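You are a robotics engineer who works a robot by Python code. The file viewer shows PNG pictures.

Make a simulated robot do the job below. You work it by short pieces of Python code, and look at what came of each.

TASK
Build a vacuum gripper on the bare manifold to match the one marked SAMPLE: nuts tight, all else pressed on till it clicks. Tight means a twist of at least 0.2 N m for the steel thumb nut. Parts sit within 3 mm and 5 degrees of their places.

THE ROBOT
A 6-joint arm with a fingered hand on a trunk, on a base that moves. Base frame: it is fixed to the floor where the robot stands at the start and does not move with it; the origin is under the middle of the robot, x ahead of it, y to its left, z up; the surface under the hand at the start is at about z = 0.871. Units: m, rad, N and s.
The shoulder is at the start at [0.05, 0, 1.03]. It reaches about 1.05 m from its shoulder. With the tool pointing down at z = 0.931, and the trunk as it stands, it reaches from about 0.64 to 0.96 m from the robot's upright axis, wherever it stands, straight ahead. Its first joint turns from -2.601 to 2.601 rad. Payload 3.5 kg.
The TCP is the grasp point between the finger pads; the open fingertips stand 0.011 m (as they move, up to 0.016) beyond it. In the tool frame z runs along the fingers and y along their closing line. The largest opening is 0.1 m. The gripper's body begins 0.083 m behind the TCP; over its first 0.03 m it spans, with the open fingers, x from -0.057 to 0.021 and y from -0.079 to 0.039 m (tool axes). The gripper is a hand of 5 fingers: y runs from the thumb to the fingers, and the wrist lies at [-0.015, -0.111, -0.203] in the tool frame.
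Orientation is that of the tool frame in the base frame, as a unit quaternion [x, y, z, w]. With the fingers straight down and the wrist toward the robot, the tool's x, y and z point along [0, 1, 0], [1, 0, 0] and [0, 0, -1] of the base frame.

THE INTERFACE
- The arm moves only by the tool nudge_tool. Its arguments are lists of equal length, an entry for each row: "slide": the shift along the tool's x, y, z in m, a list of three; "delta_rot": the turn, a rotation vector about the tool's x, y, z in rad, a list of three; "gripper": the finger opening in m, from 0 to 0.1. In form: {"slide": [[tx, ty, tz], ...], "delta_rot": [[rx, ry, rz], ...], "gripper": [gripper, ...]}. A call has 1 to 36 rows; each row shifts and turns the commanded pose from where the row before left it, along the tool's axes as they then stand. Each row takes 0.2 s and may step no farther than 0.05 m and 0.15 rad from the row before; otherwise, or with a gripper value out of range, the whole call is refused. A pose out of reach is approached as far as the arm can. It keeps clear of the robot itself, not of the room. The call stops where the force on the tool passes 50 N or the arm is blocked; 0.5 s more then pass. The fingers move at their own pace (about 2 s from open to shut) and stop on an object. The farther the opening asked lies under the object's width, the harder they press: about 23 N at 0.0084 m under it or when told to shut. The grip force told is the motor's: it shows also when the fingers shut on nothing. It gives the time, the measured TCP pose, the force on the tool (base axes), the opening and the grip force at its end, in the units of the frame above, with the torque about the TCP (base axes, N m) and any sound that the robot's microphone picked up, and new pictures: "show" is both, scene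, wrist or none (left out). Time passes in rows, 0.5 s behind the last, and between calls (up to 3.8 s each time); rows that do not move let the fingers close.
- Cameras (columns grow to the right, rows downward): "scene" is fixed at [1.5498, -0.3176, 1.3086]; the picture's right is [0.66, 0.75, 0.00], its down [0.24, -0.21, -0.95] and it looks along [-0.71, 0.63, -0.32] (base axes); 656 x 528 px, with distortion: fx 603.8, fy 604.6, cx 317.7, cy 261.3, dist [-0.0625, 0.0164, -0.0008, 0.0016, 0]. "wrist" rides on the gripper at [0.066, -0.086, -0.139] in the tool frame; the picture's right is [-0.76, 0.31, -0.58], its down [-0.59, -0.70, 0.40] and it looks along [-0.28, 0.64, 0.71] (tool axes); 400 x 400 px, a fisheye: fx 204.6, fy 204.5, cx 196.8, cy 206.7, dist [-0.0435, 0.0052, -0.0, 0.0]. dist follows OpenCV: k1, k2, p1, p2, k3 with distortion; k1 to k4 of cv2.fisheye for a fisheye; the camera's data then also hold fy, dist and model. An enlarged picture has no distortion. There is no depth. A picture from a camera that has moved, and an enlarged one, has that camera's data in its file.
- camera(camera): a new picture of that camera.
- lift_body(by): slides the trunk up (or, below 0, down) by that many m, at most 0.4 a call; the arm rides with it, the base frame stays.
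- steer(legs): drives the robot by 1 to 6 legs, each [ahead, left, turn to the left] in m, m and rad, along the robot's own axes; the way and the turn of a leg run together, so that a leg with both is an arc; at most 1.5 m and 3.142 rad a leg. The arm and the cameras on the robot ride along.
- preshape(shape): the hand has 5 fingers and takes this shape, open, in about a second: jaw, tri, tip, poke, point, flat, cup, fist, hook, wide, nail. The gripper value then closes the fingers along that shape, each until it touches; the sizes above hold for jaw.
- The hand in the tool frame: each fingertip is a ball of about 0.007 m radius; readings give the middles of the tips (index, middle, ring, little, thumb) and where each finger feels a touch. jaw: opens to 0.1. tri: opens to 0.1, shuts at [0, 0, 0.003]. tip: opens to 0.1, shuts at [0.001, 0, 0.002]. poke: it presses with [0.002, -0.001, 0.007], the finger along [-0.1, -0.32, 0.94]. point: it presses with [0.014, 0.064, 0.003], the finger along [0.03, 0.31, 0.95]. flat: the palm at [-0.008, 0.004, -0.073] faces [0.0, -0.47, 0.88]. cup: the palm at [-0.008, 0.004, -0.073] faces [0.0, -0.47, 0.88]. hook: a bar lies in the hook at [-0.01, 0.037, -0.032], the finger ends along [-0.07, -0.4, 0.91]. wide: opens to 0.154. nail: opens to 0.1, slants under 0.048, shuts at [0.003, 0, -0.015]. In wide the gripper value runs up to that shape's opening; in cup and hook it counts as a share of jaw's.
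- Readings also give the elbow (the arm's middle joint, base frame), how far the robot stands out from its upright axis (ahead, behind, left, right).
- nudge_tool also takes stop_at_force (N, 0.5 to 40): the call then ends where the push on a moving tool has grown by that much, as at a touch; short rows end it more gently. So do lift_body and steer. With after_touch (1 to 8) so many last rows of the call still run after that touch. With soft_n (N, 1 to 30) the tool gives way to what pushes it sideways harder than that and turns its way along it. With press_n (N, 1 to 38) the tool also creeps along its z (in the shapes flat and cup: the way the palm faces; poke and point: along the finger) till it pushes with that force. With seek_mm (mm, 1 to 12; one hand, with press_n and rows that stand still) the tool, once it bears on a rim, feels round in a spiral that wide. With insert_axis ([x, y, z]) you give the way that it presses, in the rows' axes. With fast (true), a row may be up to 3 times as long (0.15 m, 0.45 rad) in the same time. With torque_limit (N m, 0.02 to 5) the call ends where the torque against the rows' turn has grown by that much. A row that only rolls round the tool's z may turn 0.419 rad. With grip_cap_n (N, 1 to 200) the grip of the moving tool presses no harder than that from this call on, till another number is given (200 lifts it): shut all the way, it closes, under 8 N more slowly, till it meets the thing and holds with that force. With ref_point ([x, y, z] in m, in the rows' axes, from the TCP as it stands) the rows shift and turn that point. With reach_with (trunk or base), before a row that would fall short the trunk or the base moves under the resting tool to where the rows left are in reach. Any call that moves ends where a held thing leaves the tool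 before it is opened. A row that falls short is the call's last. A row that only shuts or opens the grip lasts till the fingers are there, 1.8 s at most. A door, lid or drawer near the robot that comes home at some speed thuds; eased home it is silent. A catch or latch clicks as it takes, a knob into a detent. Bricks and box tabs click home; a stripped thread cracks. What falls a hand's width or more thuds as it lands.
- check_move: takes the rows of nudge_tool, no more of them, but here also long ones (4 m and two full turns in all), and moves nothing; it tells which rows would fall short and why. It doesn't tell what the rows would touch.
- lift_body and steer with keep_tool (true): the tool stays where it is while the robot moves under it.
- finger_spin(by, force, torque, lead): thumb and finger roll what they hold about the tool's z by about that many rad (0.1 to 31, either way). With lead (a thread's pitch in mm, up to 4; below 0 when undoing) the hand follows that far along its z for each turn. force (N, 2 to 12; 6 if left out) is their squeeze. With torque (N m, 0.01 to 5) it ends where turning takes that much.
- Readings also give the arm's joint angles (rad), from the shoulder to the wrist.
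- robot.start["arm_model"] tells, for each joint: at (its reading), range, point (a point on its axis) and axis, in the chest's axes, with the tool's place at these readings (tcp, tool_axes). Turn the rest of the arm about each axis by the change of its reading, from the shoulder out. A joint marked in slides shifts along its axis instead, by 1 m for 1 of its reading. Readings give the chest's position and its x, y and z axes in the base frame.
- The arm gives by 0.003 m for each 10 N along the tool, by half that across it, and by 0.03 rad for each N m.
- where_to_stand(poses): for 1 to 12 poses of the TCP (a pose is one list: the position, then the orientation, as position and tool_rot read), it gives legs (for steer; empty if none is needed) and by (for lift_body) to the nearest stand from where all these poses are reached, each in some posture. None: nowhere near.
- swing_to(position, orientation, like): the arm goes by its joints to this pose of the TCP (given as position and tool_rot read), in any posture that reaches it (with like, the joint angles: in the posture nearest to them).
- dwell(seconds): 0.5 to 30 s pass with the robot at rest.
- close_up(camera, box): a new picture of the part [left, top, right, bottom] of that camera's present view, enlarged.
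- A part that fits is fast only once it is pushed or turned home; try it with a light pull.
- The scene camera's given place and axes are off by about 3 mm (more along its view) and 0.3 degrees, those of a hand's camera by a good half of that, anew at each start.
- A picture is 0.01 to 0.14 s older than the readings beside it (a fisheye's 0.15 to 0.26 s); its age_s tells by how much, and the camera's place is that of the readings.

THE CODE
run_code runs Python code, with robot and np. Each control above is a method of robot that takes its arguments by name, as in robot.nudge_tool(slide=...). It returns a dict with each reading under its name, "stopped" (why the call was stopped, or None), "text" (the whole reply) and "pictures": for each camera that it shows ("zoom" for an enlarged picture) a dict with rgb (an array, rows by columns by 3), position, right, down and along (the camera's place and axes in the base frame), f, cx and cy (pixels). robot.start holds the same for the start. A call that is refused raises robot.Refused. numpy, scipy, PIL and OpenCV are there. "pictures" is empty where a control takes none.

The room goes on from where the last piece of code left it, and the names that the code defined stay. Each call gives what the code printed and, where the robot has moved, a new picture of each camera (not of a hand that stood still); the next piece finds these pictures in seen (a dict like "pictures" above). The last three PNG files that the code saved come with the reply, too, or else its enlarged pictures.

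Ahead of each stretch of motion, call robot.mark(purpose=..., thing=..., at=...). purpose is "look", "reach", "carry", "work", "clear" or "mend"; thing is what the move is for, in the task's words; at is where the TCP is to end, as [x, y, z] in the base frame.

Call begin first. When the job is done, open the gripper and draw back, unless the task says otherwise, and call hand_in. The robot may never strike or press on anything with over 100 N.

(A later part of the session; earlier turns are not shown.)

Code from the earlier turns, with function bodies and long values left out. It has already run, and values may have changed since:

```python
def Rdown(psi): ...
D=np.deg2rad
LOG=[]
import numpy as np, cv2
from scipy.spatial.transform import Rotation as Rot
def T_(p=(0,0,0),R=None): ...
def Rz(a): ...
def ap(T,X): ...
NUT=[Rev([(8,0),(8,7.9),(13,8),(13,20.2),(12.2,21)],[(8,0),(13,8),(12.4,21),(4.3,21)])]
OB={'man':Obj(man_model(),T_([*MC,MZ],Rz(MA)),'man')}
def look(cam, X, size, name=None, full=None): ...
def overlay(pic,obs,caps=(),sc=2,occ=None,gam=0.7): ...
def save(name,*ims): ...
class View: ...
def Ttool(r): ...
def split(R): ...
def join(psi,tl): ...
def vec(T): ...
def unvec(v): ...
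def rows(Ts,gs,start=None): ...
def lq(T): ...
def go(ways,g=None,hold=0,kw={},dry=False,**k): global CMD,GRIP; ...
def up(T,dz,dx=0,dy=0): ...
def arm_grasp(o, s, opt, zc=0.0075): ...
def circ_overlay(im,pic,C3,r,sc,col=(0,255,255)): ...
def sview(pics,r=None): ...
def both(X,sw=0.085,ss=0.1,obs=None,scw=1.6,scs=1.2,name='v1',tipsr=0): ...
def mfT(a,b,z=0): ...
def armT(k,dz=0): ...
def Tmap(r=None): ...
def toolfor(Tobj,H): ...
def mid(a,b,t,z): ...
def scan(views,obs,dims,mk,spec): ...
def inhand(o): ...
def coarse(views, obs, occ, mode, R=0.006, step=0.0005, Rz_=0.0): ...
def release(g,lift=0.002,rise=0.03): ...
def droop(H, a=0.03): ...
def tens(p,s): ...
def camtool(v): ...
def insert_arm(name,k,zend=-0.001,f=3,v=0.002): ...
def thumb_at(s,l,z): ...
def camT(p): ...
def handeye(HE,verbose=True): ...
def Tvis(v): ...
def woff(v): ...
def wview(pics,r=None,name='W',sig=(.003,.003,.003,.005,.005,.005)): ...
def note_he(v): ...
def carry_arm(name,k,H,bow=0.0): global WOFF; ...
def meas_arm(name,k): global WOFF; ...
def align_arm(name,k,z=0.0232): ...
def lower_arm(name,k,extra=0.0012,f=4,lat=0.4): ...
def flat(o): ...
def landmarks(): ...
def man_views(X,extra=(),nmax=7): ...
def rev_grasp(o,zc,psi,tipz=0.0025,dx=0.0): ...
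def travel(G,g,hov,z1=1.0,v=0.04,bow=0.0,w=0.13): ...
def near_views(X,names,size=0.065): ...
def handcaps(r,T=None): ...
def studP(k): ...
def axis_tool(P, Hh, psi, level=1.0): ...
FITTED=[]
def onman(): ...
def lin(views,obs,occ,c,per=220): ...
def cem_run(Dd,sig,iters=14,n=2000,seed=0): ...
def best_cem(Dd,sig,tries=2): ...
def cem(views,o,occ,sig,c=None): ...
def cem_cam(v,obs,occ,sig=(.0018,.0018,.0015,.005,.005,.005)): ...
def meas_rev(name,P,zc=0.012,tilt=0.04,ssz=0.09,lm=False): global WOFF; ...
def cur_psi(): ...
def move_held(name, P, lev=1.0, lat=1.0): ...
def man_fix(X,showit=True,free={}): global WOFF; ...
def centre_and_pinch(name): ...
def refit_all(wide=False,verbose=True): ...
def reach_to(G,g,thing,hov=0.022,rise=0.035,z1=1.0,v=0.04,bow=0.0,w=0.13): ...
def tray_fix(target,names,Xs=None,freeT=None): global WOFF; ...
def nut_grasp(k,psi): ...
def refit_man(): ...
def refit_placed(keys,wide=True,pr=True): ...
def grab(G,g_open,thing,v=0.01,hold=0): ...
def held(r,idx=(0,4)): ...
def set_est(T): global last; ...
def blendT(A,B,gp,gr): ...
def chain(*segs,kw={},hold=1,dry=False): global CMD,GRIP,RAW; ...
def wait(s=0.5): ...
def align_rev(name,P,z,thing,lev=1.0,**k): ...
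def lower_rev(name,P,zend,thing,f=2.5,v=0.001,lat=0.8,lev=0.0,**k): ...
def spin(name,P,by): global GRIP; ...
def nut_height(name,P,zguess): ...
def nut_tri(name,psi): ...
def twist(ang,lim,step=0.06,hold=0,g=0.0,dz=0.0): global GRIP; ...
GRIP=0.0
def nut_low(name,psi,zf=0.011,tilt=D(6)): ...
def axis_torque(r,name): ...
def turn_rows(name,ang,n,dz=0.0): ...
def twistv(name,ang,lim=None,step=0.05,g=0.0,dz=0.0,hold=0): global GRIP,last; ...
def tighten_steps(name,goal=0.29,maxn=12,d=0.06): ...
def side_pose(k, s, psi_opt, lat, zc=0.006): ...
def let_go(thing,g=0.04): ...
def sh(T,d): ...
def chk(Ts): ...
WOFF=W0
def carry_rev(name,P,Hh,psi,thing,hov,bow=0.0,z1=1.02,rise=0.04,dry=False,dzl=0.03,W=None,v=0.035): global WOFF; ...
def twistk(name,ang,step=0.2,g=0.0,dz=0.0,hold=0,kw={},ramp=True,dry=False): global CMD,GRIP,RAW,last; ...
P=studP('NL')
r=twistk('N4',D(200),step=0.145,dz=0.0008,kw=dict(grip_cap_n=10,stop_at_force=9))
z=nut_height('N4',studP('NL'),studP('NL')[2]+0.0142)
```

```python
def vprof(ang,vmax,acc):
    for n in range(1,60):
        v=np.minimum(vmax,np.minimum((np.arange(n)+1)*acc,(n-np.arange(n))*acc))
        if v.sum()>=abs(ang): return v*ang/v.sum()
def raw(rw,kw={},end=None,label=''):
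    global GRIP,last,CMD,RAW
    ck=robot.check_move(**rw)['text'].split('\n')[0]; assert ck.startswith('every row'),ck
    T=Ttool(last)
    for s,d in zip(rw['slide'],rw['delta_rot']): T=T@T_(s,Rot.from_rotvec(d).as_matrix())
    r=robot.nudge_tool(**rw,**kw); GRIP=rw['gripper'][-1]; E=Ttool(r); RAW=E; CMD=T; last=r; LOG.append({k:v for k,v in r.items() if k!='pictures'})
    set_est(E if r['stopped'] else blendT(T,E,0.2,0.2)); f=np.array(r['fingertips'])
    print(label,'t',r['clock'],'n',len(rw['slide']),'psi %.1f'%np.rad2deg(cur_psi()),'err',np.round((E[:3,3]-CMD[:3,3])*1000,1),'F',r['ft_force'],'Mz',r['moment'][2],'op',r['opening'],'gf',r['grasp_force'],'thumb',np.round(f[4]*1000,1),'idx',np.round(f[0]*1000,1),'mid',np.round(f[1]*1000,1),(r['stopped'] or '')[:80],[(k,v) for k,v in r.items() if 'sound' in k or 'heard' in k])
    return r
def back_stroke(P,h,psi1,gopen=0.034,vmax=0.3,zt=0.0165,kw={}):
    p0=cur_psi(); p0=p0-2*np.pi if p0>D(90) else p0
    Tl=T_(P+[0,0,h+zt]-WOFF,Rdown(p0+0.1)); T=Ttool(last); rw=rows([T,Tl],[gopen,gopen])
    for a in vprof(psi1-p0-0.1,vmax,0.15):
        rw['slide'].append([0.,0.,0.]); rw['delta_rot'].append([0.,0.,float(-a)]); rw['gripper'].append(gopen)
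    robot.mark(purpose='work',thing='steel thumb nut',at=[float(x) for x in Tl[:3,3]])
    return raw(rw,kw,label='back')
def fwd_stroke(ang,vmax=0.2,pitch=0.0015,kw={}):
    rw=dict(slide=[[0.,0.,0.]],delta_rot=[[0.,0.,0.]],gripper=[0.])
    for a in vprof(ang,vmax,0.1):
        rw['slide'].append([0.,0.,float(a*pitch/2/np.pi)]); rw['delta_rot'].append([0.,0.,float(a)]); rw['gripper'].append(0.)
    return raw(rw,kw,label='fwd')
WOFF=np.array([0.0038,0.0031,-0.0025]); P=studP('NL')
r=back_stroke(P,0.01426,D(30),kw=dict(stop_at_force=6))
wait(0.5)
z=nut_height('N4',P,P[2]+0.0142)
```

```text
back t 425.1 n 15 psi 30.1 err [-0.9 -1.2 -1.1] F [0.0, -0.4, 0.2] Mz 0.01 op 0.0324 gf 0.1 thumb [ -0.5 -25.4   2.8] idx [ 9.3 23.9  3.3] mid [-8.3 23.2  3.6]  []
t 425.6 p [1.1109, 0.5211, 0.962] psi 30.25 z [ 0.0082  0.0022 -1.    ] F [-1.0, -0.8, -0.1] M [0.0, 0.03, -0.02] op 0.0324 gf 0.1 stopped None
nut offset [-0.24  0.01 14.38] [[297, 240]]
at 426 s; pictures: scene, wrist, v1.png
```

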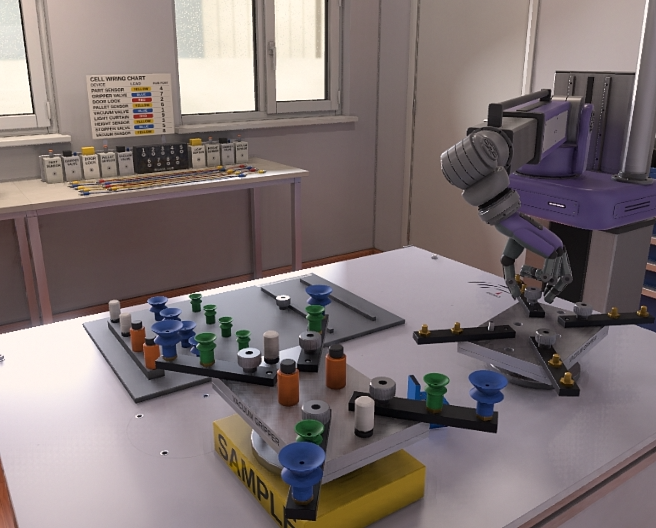

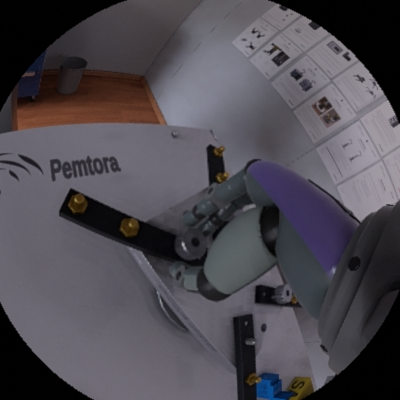

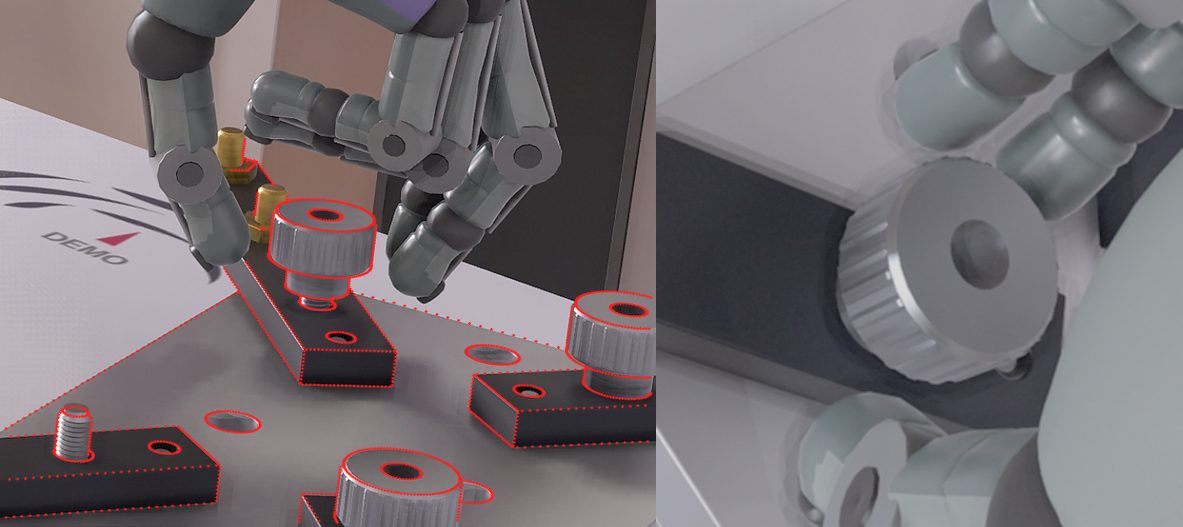

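```python
try:
    r=fwd_stroke(D(205),kw=dict(stop_at_force=10))
except robot.Refused as e:
    print('refused',e)
    r=fwd_stroke(D(205),pitch=0,kw=dict(stop_at_force=10))
z=nut_height('N4',P,P[2]+0.0134)
```

```text
fwd t 430.4 n 20 psi -174.9 err [ 1.5 -0.   1.2] F [2.4, 4.1, 0.5] Mz 0.02 op 0.0163 gf 10.0 thumb [ -1.  -18.4   3.7] idx [ 9.3 13.7  3.4] mid [-9.4 15.3  3.6]  []
nut offset [-0.37  0.25 13.61] [[203, 183]]
at 430 s; pictures: scene, wrist, v1.png
```

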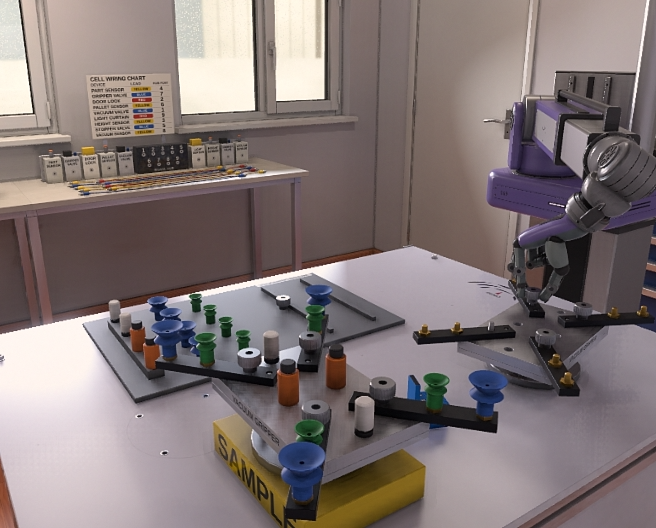

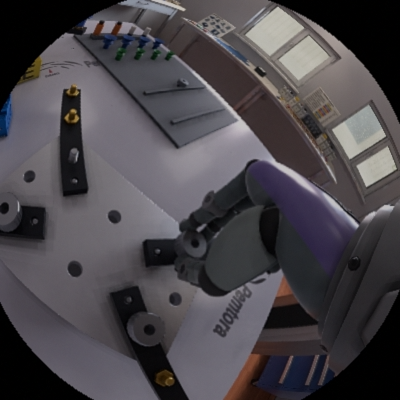

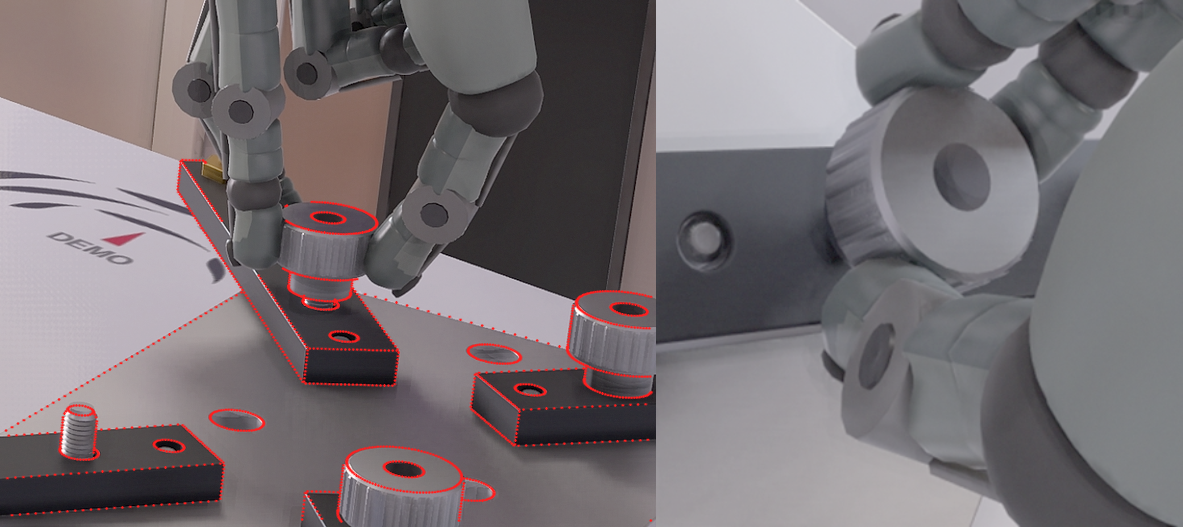

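```python
h=0.0135
for i in range(3):
    r=back_stroke(P,h,D(30),kw=dict(stop_at_force=6))
    if r['stopped']: break
    r=fwd_stroke(D(205),kw=dict(stop_at_force=10,torque_limit=0.12))
    h-=0.00085
    z=nut_height('N4',P,P[2]+h)
    if r['stopped'] or abs(z+0.01-h)>0.0007: break
print(h)
```

```text
back t 434.9 n 15 psi 30.0 err [ 1.  -0.8  1.4] F [-0.2, 0.0, -0.3] Mz -0.01 op 0.0334 gf 0.0 thumb [ -0.3 -24.2   3.4] idx [ 8.1 24.5  3.9] mid [-7.8 23.3  4.4]  []
fwd t 440.2 n 20 psi -175.0 err [ 1.  -0.2  1.4] F [1.3, 1.1, -0.5] Mz 0.02 op 0.0194 gf 7.3 thumb [ -1.4 -19.5   3. ] idx [ 8.9 15.2  4.2] mid [-9.  14.6  2.3]  []
nut offset [-0.37  0.22 12.94] [[210, 186]]
back t 444.5 n 15 psi 30.0 err [-0.4 -0.7  1.1] F [-0.2, 0.5, 0.7] Mz 0.0 op 0.036 gf 0.2 thumb [  0.1 -26.3   1.9] idx [ 8.7 23.8  3.6] mid [-9.1 23.4  2.9]  []
fwd t 449.6 n 20 psi -175.0 err [ 1.2 -0.1  1.1] F [2.0, 3.8, -0.6] Mz 0.0 op 0.0192 gf 10.1 thumb [ -1.5 -19.    3.5] idx [ 8.6 15.   4. ] mid [-7.5 15.2  3.5]  []
nut offset [-0.33  0.16 12.3 ] [[210, 187]]
back t 454.5 n 15 psi 30.0 err [-0.8  0.9  1.1] F [-1.0, 0.6, -0.5] Mz 0.02 op 0.0321 gf 0.2 thumb [  0.3 -25.3   2.9] idx [ 6.9 23.3  4. ] mid [-7.6 24.3  3.6]  []
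fwd t 459.3 n 20 psi -175.0 err [-0.2  0.5  1.8] F [4.0, -1.3, -0.2] Mz 0.0 op 0.019 gf 9.6 thumb [ -0.9 -19.2   2.8] idx [ 7.5 15.   4.2] mid [-9.  15.   3.9]  []
nut offset [-0.32  0.05 11.62] [[214, 187]]
0.01095
at 459 s; pictures: scene, wrist, v1.png
```

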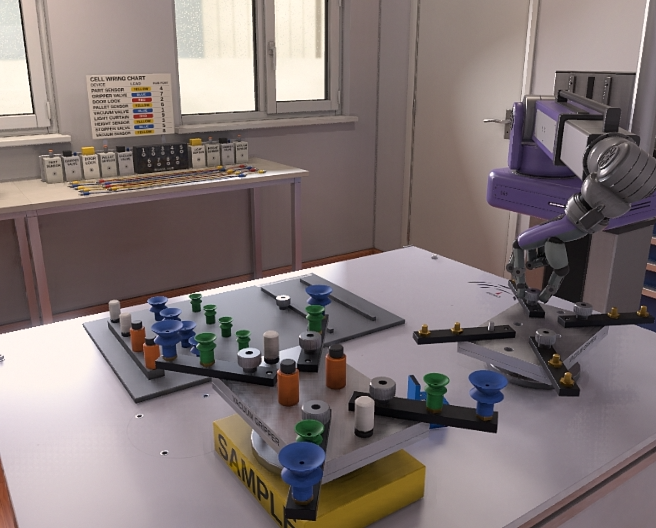

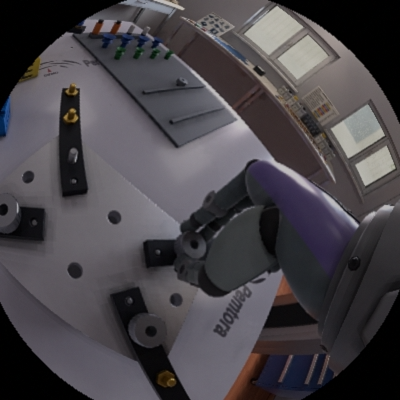

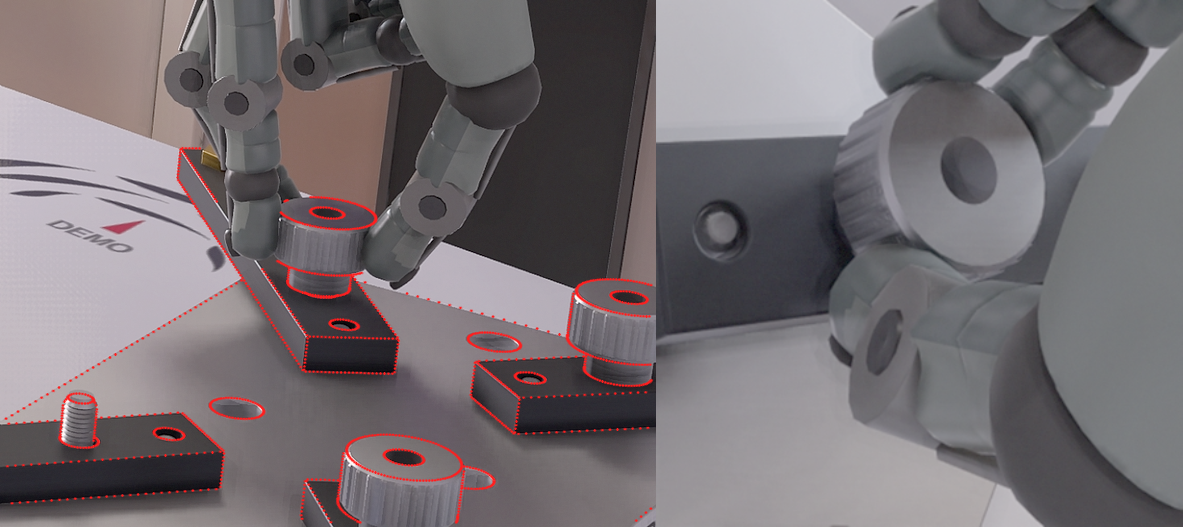

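```python
h=0.0116
for i in range(3):
    r=back_stroke(P,h,D(30),kw=dict(stop_at_force=6))
    if r['stopped']: break
    r=fwd_stroke(D(205),vmax=0.2 if i==0 else 0.15,pitch=0.00125,kw=dict(stop_at_force=10,torque_limit=0.08))
    h=max(0.010,h-0.0007)
    z=nut_height('N4',P,P[2]+h)
    if r['stopped'] or abs(z+0.01-h)>0.0007 or z<0.00035: break
print(h,r['stopped'])
```

```text
back t 464.2 n 15 psi 30.0 err [-0.3 -1.4  2.1] F [-0.5, -0.1, 0.2] Mz 0.01 op 0.033 gf 0.1 thumb [  0.2 -24.8   3.8] idx [ 8.6 24.1  4.4] mid [-8.9 24.3  4.3]  []
fwd t 469.6 n 20 psi -175.0 err [ 0.3 -0.1  2.2] F [1.3, 0.1, 0.4] Mz 0.02 op 0.0186 gf 10.0 thumb [ -1.1 -17.8   3.2] idx [ 9.  14.5  3.4] mid [-9.1 15.1  4.2]  []
nut offset [-0.42  0.25 10.83] [[193, 177]]
back t 474.0 n 15 psi 29.9 err [-0.  -0.2  2.5] F [-0.5, 0.1, -0.6] Mz 0.0 op 0.0308 gf 0.0 thumb [ -0.1 -25.4   3.1] idx [ 9.1 23.8  4.5] mid [-9.1 24.1  3.8]  []
fwd t 480.2 n 26 psi -175.1 err [ 0.5 -1.   0.9] F [0.2, -1.2, 0.5] Mz 0.04 op 0.0197 gf 7.0 thumb [ -0.6 -19.5   1.9] idx [ 9.1 14.3  4.3] mid [-9. 15.  3.]  []
nut offset [-0.44  0.17 10.14] [[205, 185]]
0.0102 None
at 480 s; pictures: scene, wrist, v1.png
```

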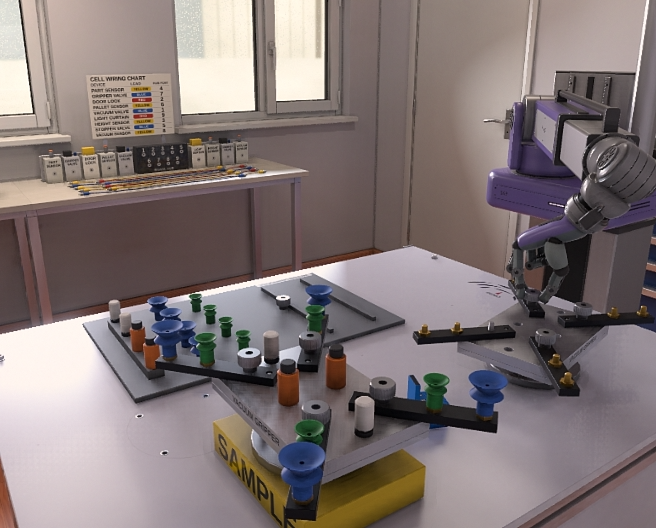

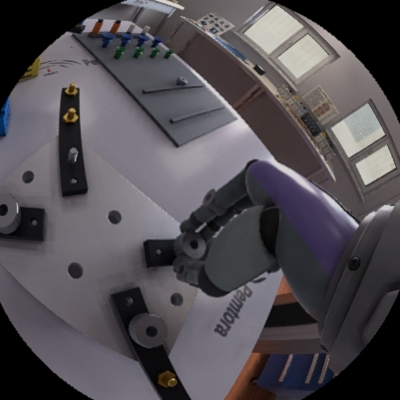

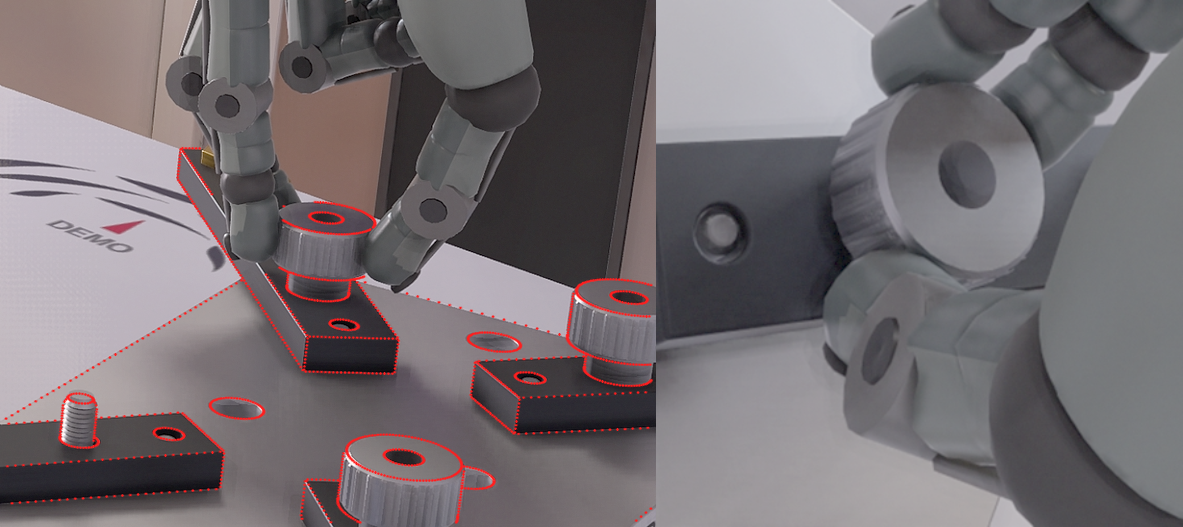

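```python
refit_man(); refit_placed(['NL','NR'])
for e in LOG:
    if e.get('moment') and e['moment'][2]>0.1 and e.get('grasp_force',0)>5:
        R=Rot.from_quat(e['tool_rot']).as_matrix(); print(e['clock'],round(np.rad2deg(np.arctan2(R[1,1],R[0,1])),1),e['moment'][2],e['ft_force'],e['fingertips'][4],e['shape'])
```

```text
 view S [ 2.9 -1.4 -3.9  0.7  4.9 -0.5] man 424/615
  man [1.1606 0.462  0.93  ] axis [-0. -0.  1.] yaw 4.68 sd [0.  0.1 0.  0.  0.  0.5]
NL pin,stud,n2 offsets [[0.46, -0.89], [0.46, -0.93], [0.46, -1.1]] yaw -0.10 [[288, 241]]
NR pin,stud,n2 offsets [[-0.65, -0.8], [-0.66, -0.07], [-0.71, 3.06]] yaw 1.79 [[478, 455]]
212.1 -61.1 0.19 [-3.3, -2.1, -0.3] [0.0026, -0.0186, 0.0033] tip
214.1 -84.3 0.25 [-10.0, -0.5, 0.0] [-0.0008, -0.0193, 0.0024] tip
214.6 -84.3 0.25 [-9.3, 0.3, 0.8] [-0.0008, -0.0193, 0.0024] tip
215.6 -86.2 0.19 [-9.4, 0.4, -0.6] [-0.0025, -0.0189, 0.0025] tip
372.8 -131.4 0.16 [4.3, -1.7, 0.2] [-0.0016, -0.0163, 0.0018] tri
373.4 -134.9 0.28 [5.4, -1.2, -0.4] [-0.0036, -0.0167, 0.0022] tri
373.9 -137.9 0.3 [5.6, -3.4, 0.4] [-0.0036, -0.0167, 0.0022] tri
385.2 -42.1 0.15 [-2.1, -1.2, 0.7] [-0.004, -0.0167, 0.0024] tri
385.6 -45.5 0.22 [-5.4, -0.8, 0.0] [-0.0033, -0.0175, 0.0029] tri
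386.3 -48.9 0.24 [-4.5, -1.5, 0.3] [-0.0033, -0.0175, 0.0029] tri
387.3 -52.1 0.3 [-6.4, -1.1, 0.5] [-0.0033, -0.0175, 0.0029] tri
at 480 s; pictures: 1015_zoom.png, 1017_zoom.png, 1018_zoom.png
```

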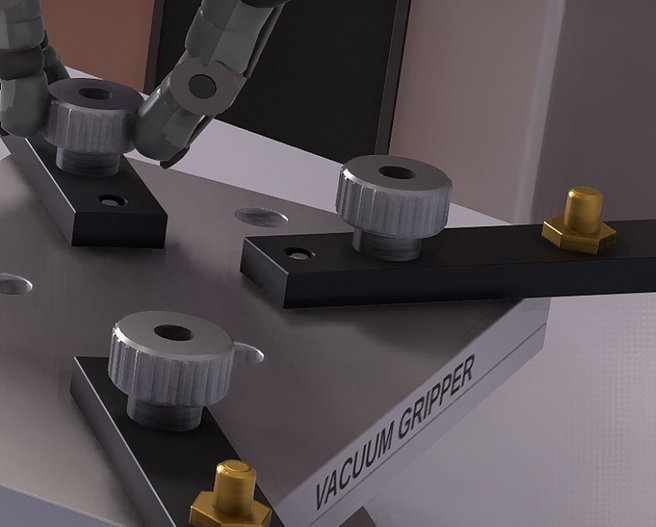

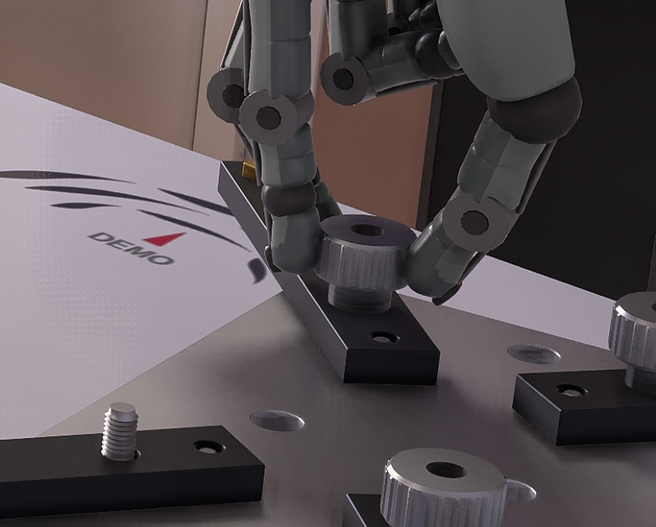

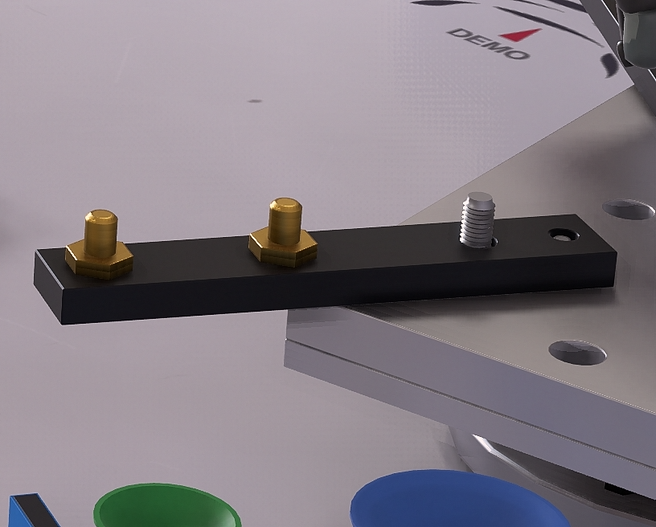

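```python
P=studP('NL'); OB['N4'].T=T_(P+[0,0,0.0101]); WOFF=np.array([0.0036,0.0028,-0.0025])
G=nut_low('N4',D(-102),zf=0.0117); T=Ttool(last)
robot.mark(purpose='work',thing='steel thumb nut',at=[float(x) for x in G[:3,3]])
r=chain(([T],0.034,dict(minrows=1)),([up(mid(vec(T),vec(G),0.7,T[2,3]),0.001),G],0.034,dict(v=0.004,w=0.14)),hold=3,kw=dict(stop_at_force=6))
vw=man_fix(ap(OB['N4'].T,[0,0,0.012])); print('nut in hand',np.round(inhand(OB['N4'])[:3,3]*1000,1), np.round(ap(inhand(OB['N4']),[0,0,0.0117])*1000,1))
```

```text
t 484.7 p [1.1124, 0.5236, 0.9581] psi -101.60 z [-0.0198 -0.0963 -0.9952] F [-0.6, -0.1, -0.2] M [0.03, 0.02, 0.0] op 0.0327 gf 0.1 stopped None
   rows 16 err mm [0.4 1.1 1.4] mrad [ 6.1 -1.2  6.9] {'mean force': [0.31, 0.3, -0.04]}
cam [ 1.1 -0.3 -2.4  0.4 -5.6 -0.6] landmarks 1151/1863 WOFF [2.5 3.2 0. ]
nut in hand [ 0.8 -0.6 17. ] [0.8 0.6 5.4]
at 485 s; pictures: scene, wrist, v1.png
```

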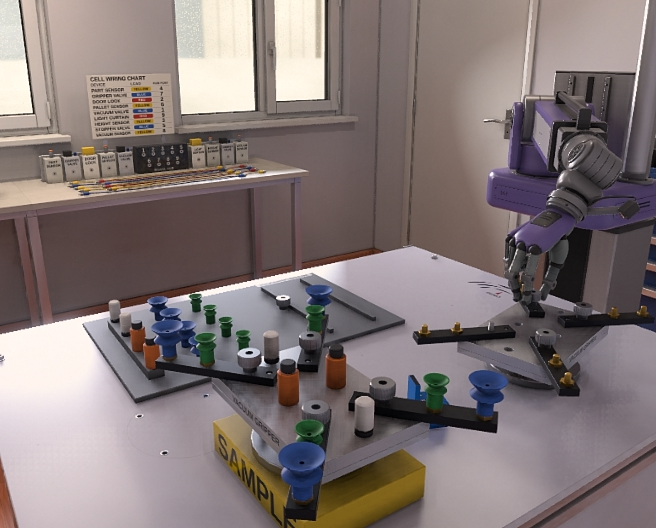

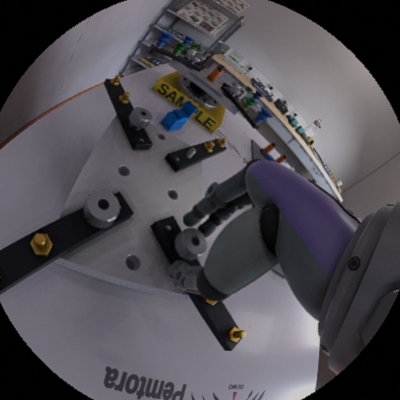

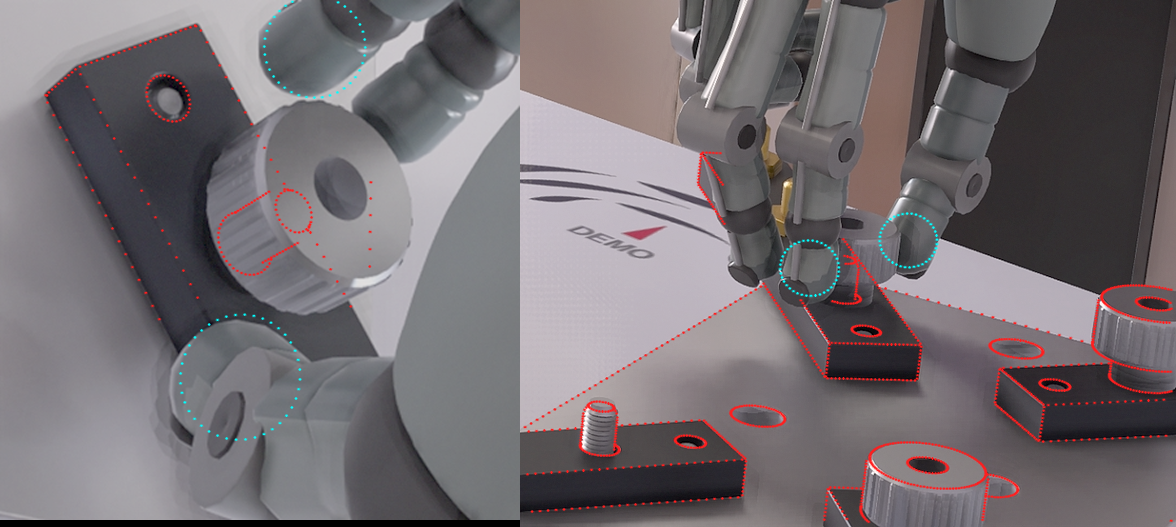

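```python
FITTED.append('N4') if 'N4' not in FITTED else None
vw=man_fix(ap(OB['N4'].T,[0,0,0.012])); print('nut in hand',np.round(inhand(OB['N4'])[:3,3]*1000,1), np.round(ap(inhand(OB['N4']),[0,0,0.0117])*1000,1))
print(NUT)
```

```text
cam [ 0.   0.4  0.5 -1.6 -6.6 -1.1] landmarks 1242/2053 WOFF [ 2.6  2.9 -0.3]
nut in hand [ 0.7 -0.9 16.6] [0.7 0.3 5. ]
[<Rev object at 0x7f51346fc980>]
at 485 s; pictures: v1.png
```

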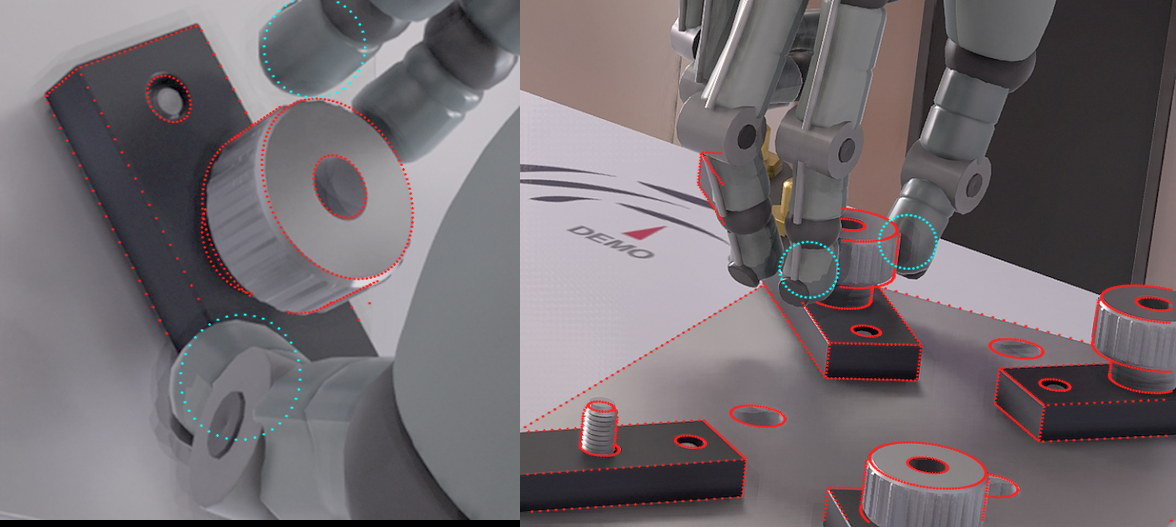

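```python
G=nut_low('N4',D(-102),zf=0.0117)
robot.mark(purpose='work',thing='steel thumb nut',at=[float(x) for x in G[:3,3]])
r=chain(([G],0.034,dict(minrows=2)),([G],0.0,dict(minrows=1)),hold=0,kw=dict(grip_cap_n=200))
print(r['fingertips'],r.get('touch'))
if np.linalg.norm(r['ft_force'])<7 and held(r,(0,1,4)):
    r=twistv('N4',D(62),lim=0.1,step=0.07)
wait(0.5); z=nut_height('N4',P,P[2]+0.010)
```

```text
t 486.9 p [1.1124, 0.5216, 0.9558] psi -101.72 z [-0.0199 -0.0963 -0.9952] F [3.9, 0.7, -0.2] M [0.0, -0.03, 0.0] op 0.0172 gf 22.9 stopped None
   rows 3 err mm [-0.6 -0.8  1.3] mrad [ 6.1 -1.3  4.9] {'touch': [[0.0073, 0.0107, 0.0033], [-0.0059, 0.0102, 0.003], None, None, [-0.0001, -0.0138, 0.0036]]}
[[0.009, 0.0154, 0.0034], [-0.0094, 0.0149, 0.0027], [-0.0231, -0.0194, -0.0514], [-0.0307, -0.0181, -0.0608], [0.0002, -0.0181, 0.0026]] [[0.0073, 0.0107, 0.0033], [-0.0059, 0.0102, 0.003], None, None, [-0.0001, -0.0138, 0.0036]]
t 490.7 psi -164.0 F [5.1, 0.5, 0.1] Mz 0.05 op 0.0135 gf 22.6 thumb [-0.001  -0.0184  0.003 ] idx z 0.004 mid z 0.0042  []
t 491.2 p [1.1117, 0.521, 0.9555] psi -163.88 z [-0.0999 -0.0298 -0.9945] F [5.1, 0.0, -0.5] M [0.01, -0.05, 0.05] op 0.0134 gf 22.8 stopped None
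nut offset [ 0.14  0.14 10.13] [[196, 184]]
at 491 s; pictures: scene, wrist, v1.png
```

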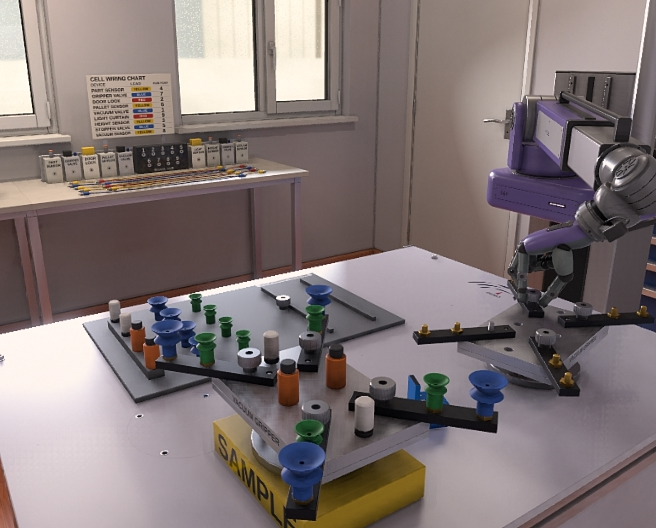

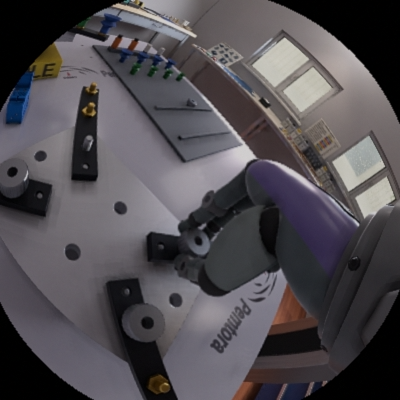

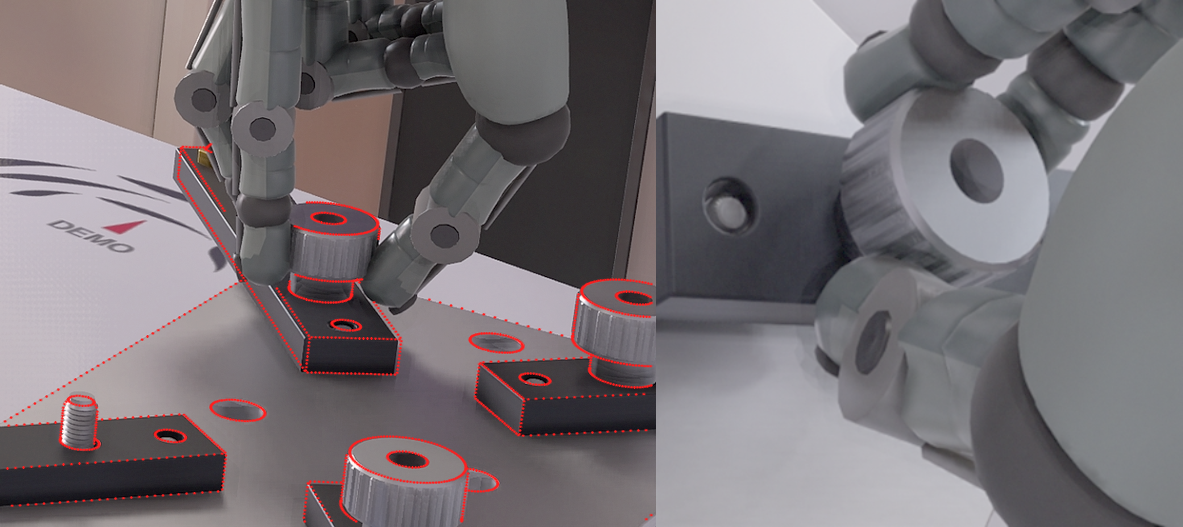

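```python
a=look('scene',ap(OB['N4'].T,[0,0,0.002]),0.035); b=look('scene',ap(OB['N1'].T,[0,0,0.002]),0.035)
save('v1',overlay(a,[],sc=1,gam=.5),overlay(b,[],sc=1,gam=.5))
refit_man(); refit_placed(['NL','NR','FL','FR'])
```

```text
view S [ 2.9 -1.4 -3.9  0.7  4.9 -0.5] man 390/501
  man [1.1605 0.462  0.93  ] axis [-0. -0.  1.] yaw 4.68 sd [0.  0.1 0.  0.  0.  0.6]
NL pin,stud,n2 offsets [[0.51, 0.23], [0.51, 0.25], [0.51, 0.34]] yaw 0.05 [[271, 240]]
NR pin,stud,n2 offsets [[-0.62, -0.69], [-0.63, 0.04], [-0.68, 3.18]] yaw 1.79 [[478, 462]]
FL pin,stud,n2 offsets [[-0.4, -0.51], [-0.4, -0.82], [-0.41, -2.12]] yaw -0.75 [[438, 371]]
FR pin,stud,n2 offsets [[0.32, -0.23], [0.32, -0.44], [0.32, -1.34]] yaw -0.52 [[403, 351]]
at 491 s; pictures: v1.png
```

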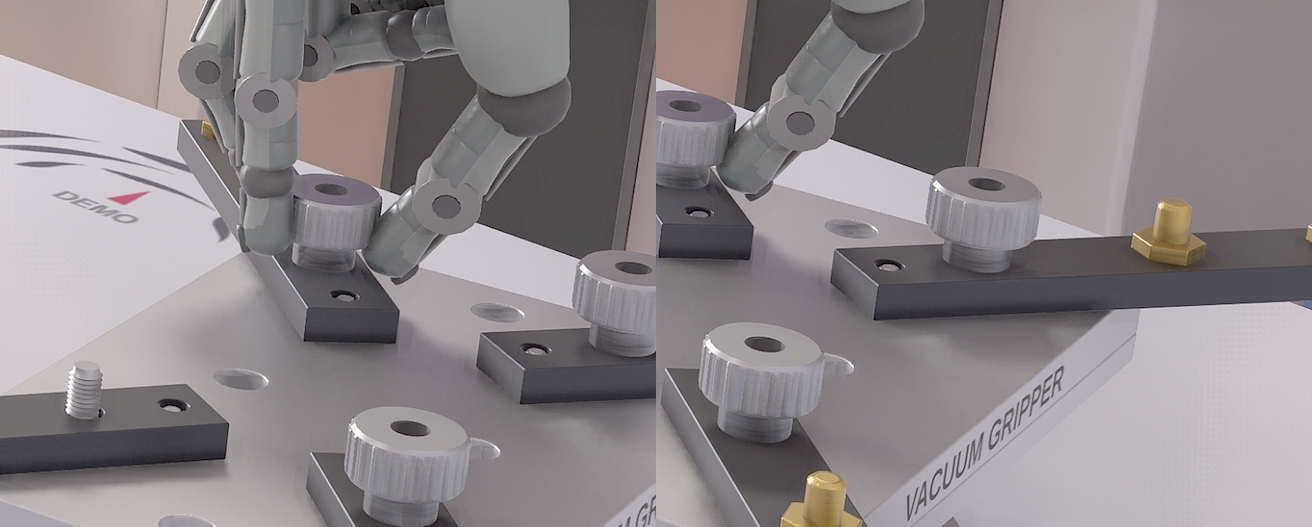

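```python
r=tighten_steps('N4',goal=0.28,maxn=3)
save('v1',overlay(look('scene',ap(OB['N4'].T,[0,0,0.006]),0.05),[],sc=1,gam=.5))
```

```text
t 491.8 psi -167.4 F [4.6, -0.9, 0.1] Mz 0.05 op 0.0126 gf 23.2 thumb [-0.0008 -0.0178  0.0027] idx z 0.0039 mid z 0.0042  []
t 492.5 psi -170.9 F [1.0, 1.0, -0.9] Mz 0.04 op 0.0127 gf 22.9 thumb [-0.0008 -0.0178  0.0027] idx z 0.0034 mid z 0.0042  []
t 493.1 psi -174.3 F [0.3, -0.2, 0.1] Mz 0.05 op 0.0108 gf 23.6 thumb [-0.0003 -0.0183  0.003 ] idx z 0.0033 mid z 0.0042  []
at 493 s; pictures: scene, wrist, v1.png
```

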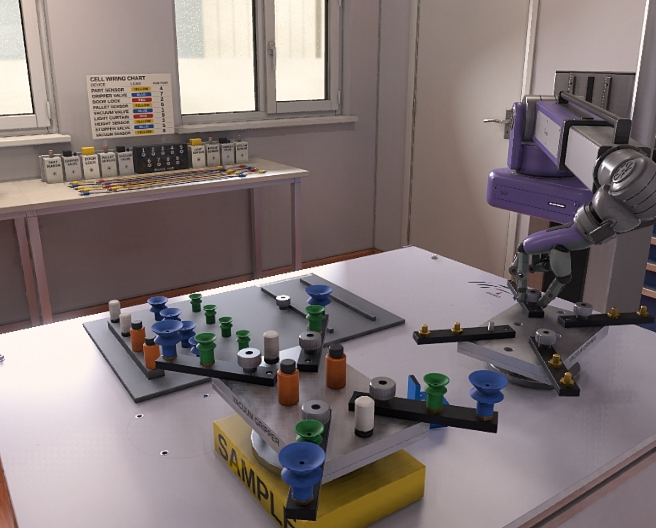

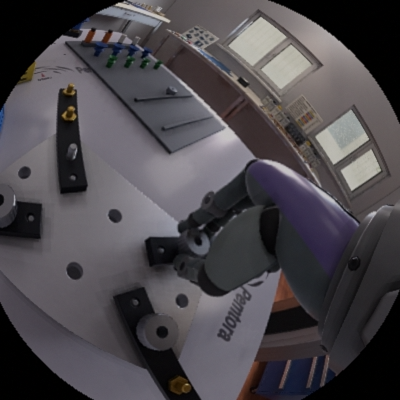

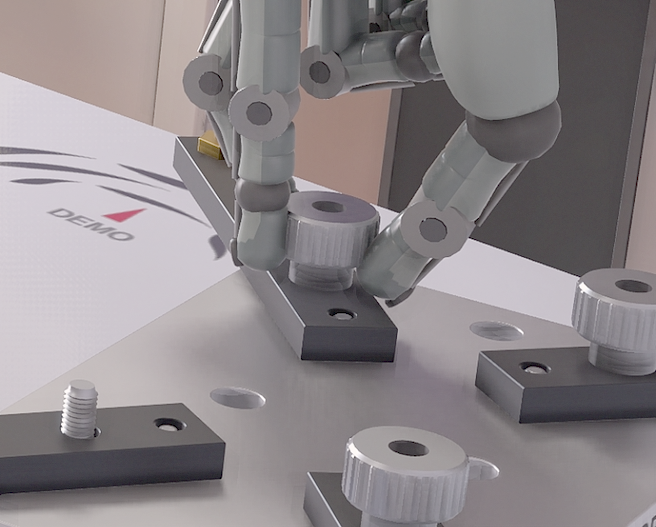

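```python
P=studP('NL'); OB['N4'].T=T_(P+[0,0,0.0100]); WOFF=np.array([0.0030,0.0029,-0.0012])
G=nut_low('N4',D(-102),zf=0.0117); T=Ttool(last)
robot.mark(purpose='work',thing='steel thumb nut',at=[float(x) for x in G[:3,3]])
cc=P-WOFF
def about(T,c,a): return T_(c)@T_(R=Rz(a))@T_(-c)@T
r=chain(([T],0.034,dict(minrows=1)),([about(G,cc,D(-55)),about(G,cc,D(-28)),G],0.034,dict(v=0.004,w=0.14)),hold=1,kw=dict(stop_at_force=6))
if not r['stopped']:
    r=chain(([G],0.0,dict(minrows=1)),hold=0); print(r['fingertips'],r.get('touch'))
    if np.linalg.norm(r['ft_force'])<7 and held(r,(0,1,4)):
        r=twistv('N4',D(62),lim=0.1,step=0.07)
wait(0.5); z=nut_height('N4',P,P[2]+0.010)
```

```text
t 497.3 p [1.1102, 0.5229, 0.957] psi -101.85 z [-0.0205 -0.1003 -0.9947] F [0.7, 0.3, 0.3] M [-0.01, 0.02, 0.02] op 0.0359 gf 0.1 stopped None
   rows 14 err mm [-2.3  0.4  1.7] mrad [ 2.  -1.   2.8] {}
t 498.8 p [1.1108, 0.5221, 0.9554] psi -101.84 z [-0.0202 -0.0984 -0.9949] F [-3.1, 1.0, 1.1] M [0.07, -0.02, -0.04] op 0.0176 gf 22.7 stopped None
   rows 1 err mm [-1.7 -0.4  0.1] mrad [ 4.  -1.2  2.7] {'touch': [[0.0069, 0.0109, 0.0033], [-0.0069, 0.0096, 0.0029], None, None, [-0.0012, -0.0137, 0.0039]]}
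[[0.0092, 0.0137, 0.0037], [-0.0092, 0.0134, 0.0025], [-0.0232, -0.0181, -0.0447], [-0.0326, -0.0174, -0.0533], [-0.0001, -0.0184, 0.0026]] [[0.0069, 0.0109, 0.0033], [-0.0069, 0.0096, 0.0029], None, None, [-0.0012, -0.0137, 0.0039]]
t 501.5 psi -132.1 F [-3.1, 1.4, -0.3] Mz 0.12 op 0.0153 gf 22.7 thumb [ 0.0001 -0.0182  0.002 ] idx z 0.0042 mid z 0.003 stopped in row 9: the torque grew by the amount asked; the c []
t 502.0 p [1.1112, 0.5235, 0.9554] psi -132.03 z [-0.068  -0.0766 -0.9947] F [-3.1, 1.1, 0.1] M [0.02, -0.04, 0.14] op 0.0153 gf 22.9 stopped None
nut offset [ 0.22  0.24 10.01] [[198, 160]]
at 502 s; pictures: scene, wrist, v1.png
```

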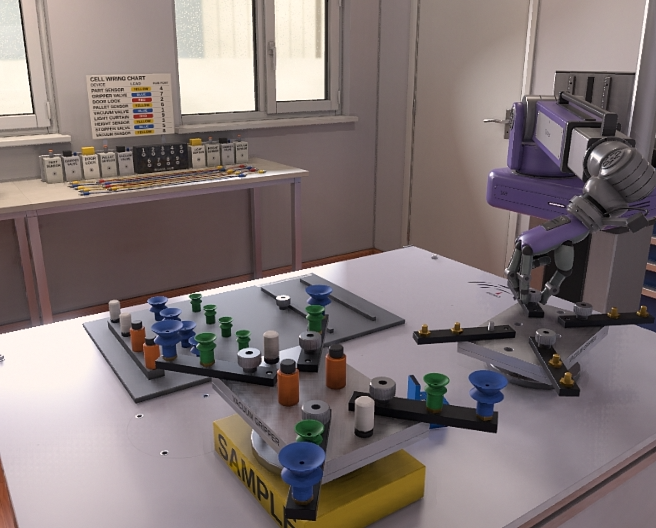

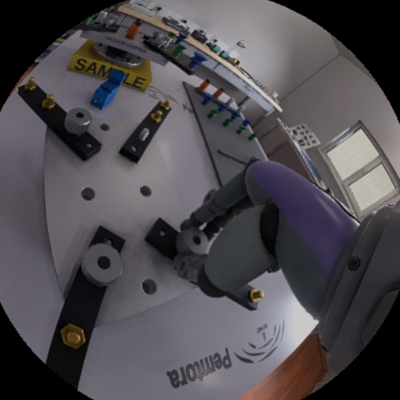

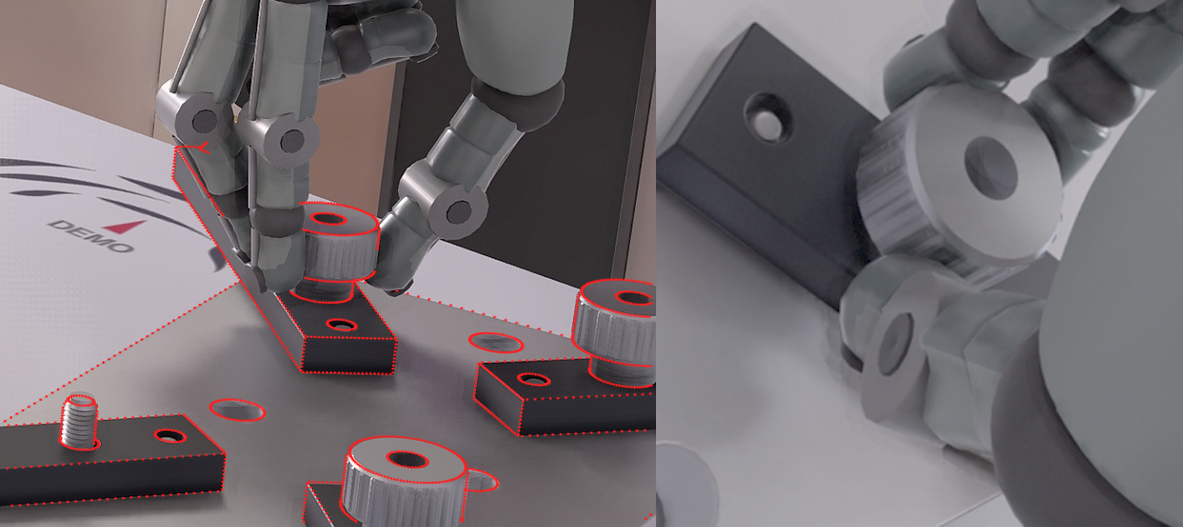

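```python
r=tighten_steps('N4',goal=0.285,maxn=7)
r=robot.dwell(seconds=0.5); print(r['moment'],r['ft_force'],r['fingertips'][4])
save('v1',overlay(look('scene',ap(OB['N4'].T,[0,0,0.006]),0.05),[],sc=1,gam=.5),cv2.resize(overlay(look('wrist',ap(OB['N4'].T,[0,0,0.012]),0.065),[],sc=1,gam=.5),(527,527)))
```

```text
t 502.6 psi -135.6 F [-3.1, 2.0, -0.8] Mz 0.18 op 0.0152 gf 22.7 thumb [ 0.0001 -0.0182  0.002 ] idx z 0.0042 mid z 0.0029  []
t 503.1 psi -139.0 F [-3.2, 0.9, 1.1] Mz 0.16 op 0.0152 gf 23.1 thumb [ 0.0002 -0.0175  0.0024] idx z 0.0042 mid z 0.0029  []
t 503.5 psi -142.4 F [-2.5, 1.8, -0.1] Mz 0.21 op 0.0152 gf 23.4 thumb [-0.0018 -0.017   0.0018] idx z 0.0042 mid z 0.0029  []
t 504.2 psi -145.9 F [-2.2, 0.1, 0.0] Mz 0.24 op 0.0152 gf 22.8 thumb [-0.0018 -0.017   0.0018] idx z 0.0042 mid z 0.0029  []
t 504.9 psi -149.3 F [-3.4, 1.7, 0.6] Mz 0.21 op 0.0153 gf 23.0 thumb [ 0.0002 -0.0176  0.002 ] idx z 0.0042 mid z 0.0029  []
t 505.3 psi -152.8 F [-2.1, 0.5, 0.3] Mz 0.27 op 0.0153 gf 23.5 thumb [ 0.0002 -0.0176  0.002 ] idx z 0.0042 mid z 0.0029  []
t 506.0 psi -156.2 F [-1.3, 0.0, -0.7] Mz 0.26 op 0.0153 gf 23.1 thumb [-0.0013 -0.0173  0.0013] idx z 0.0042 mid z 0.0044  []
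[0.0, -0.01, 0.28] [-2.5, 1.0, 0.6] [0.0002, -0.0165, 0.0022]
at 507 s; pictures: scene, wrist, v1.png
```

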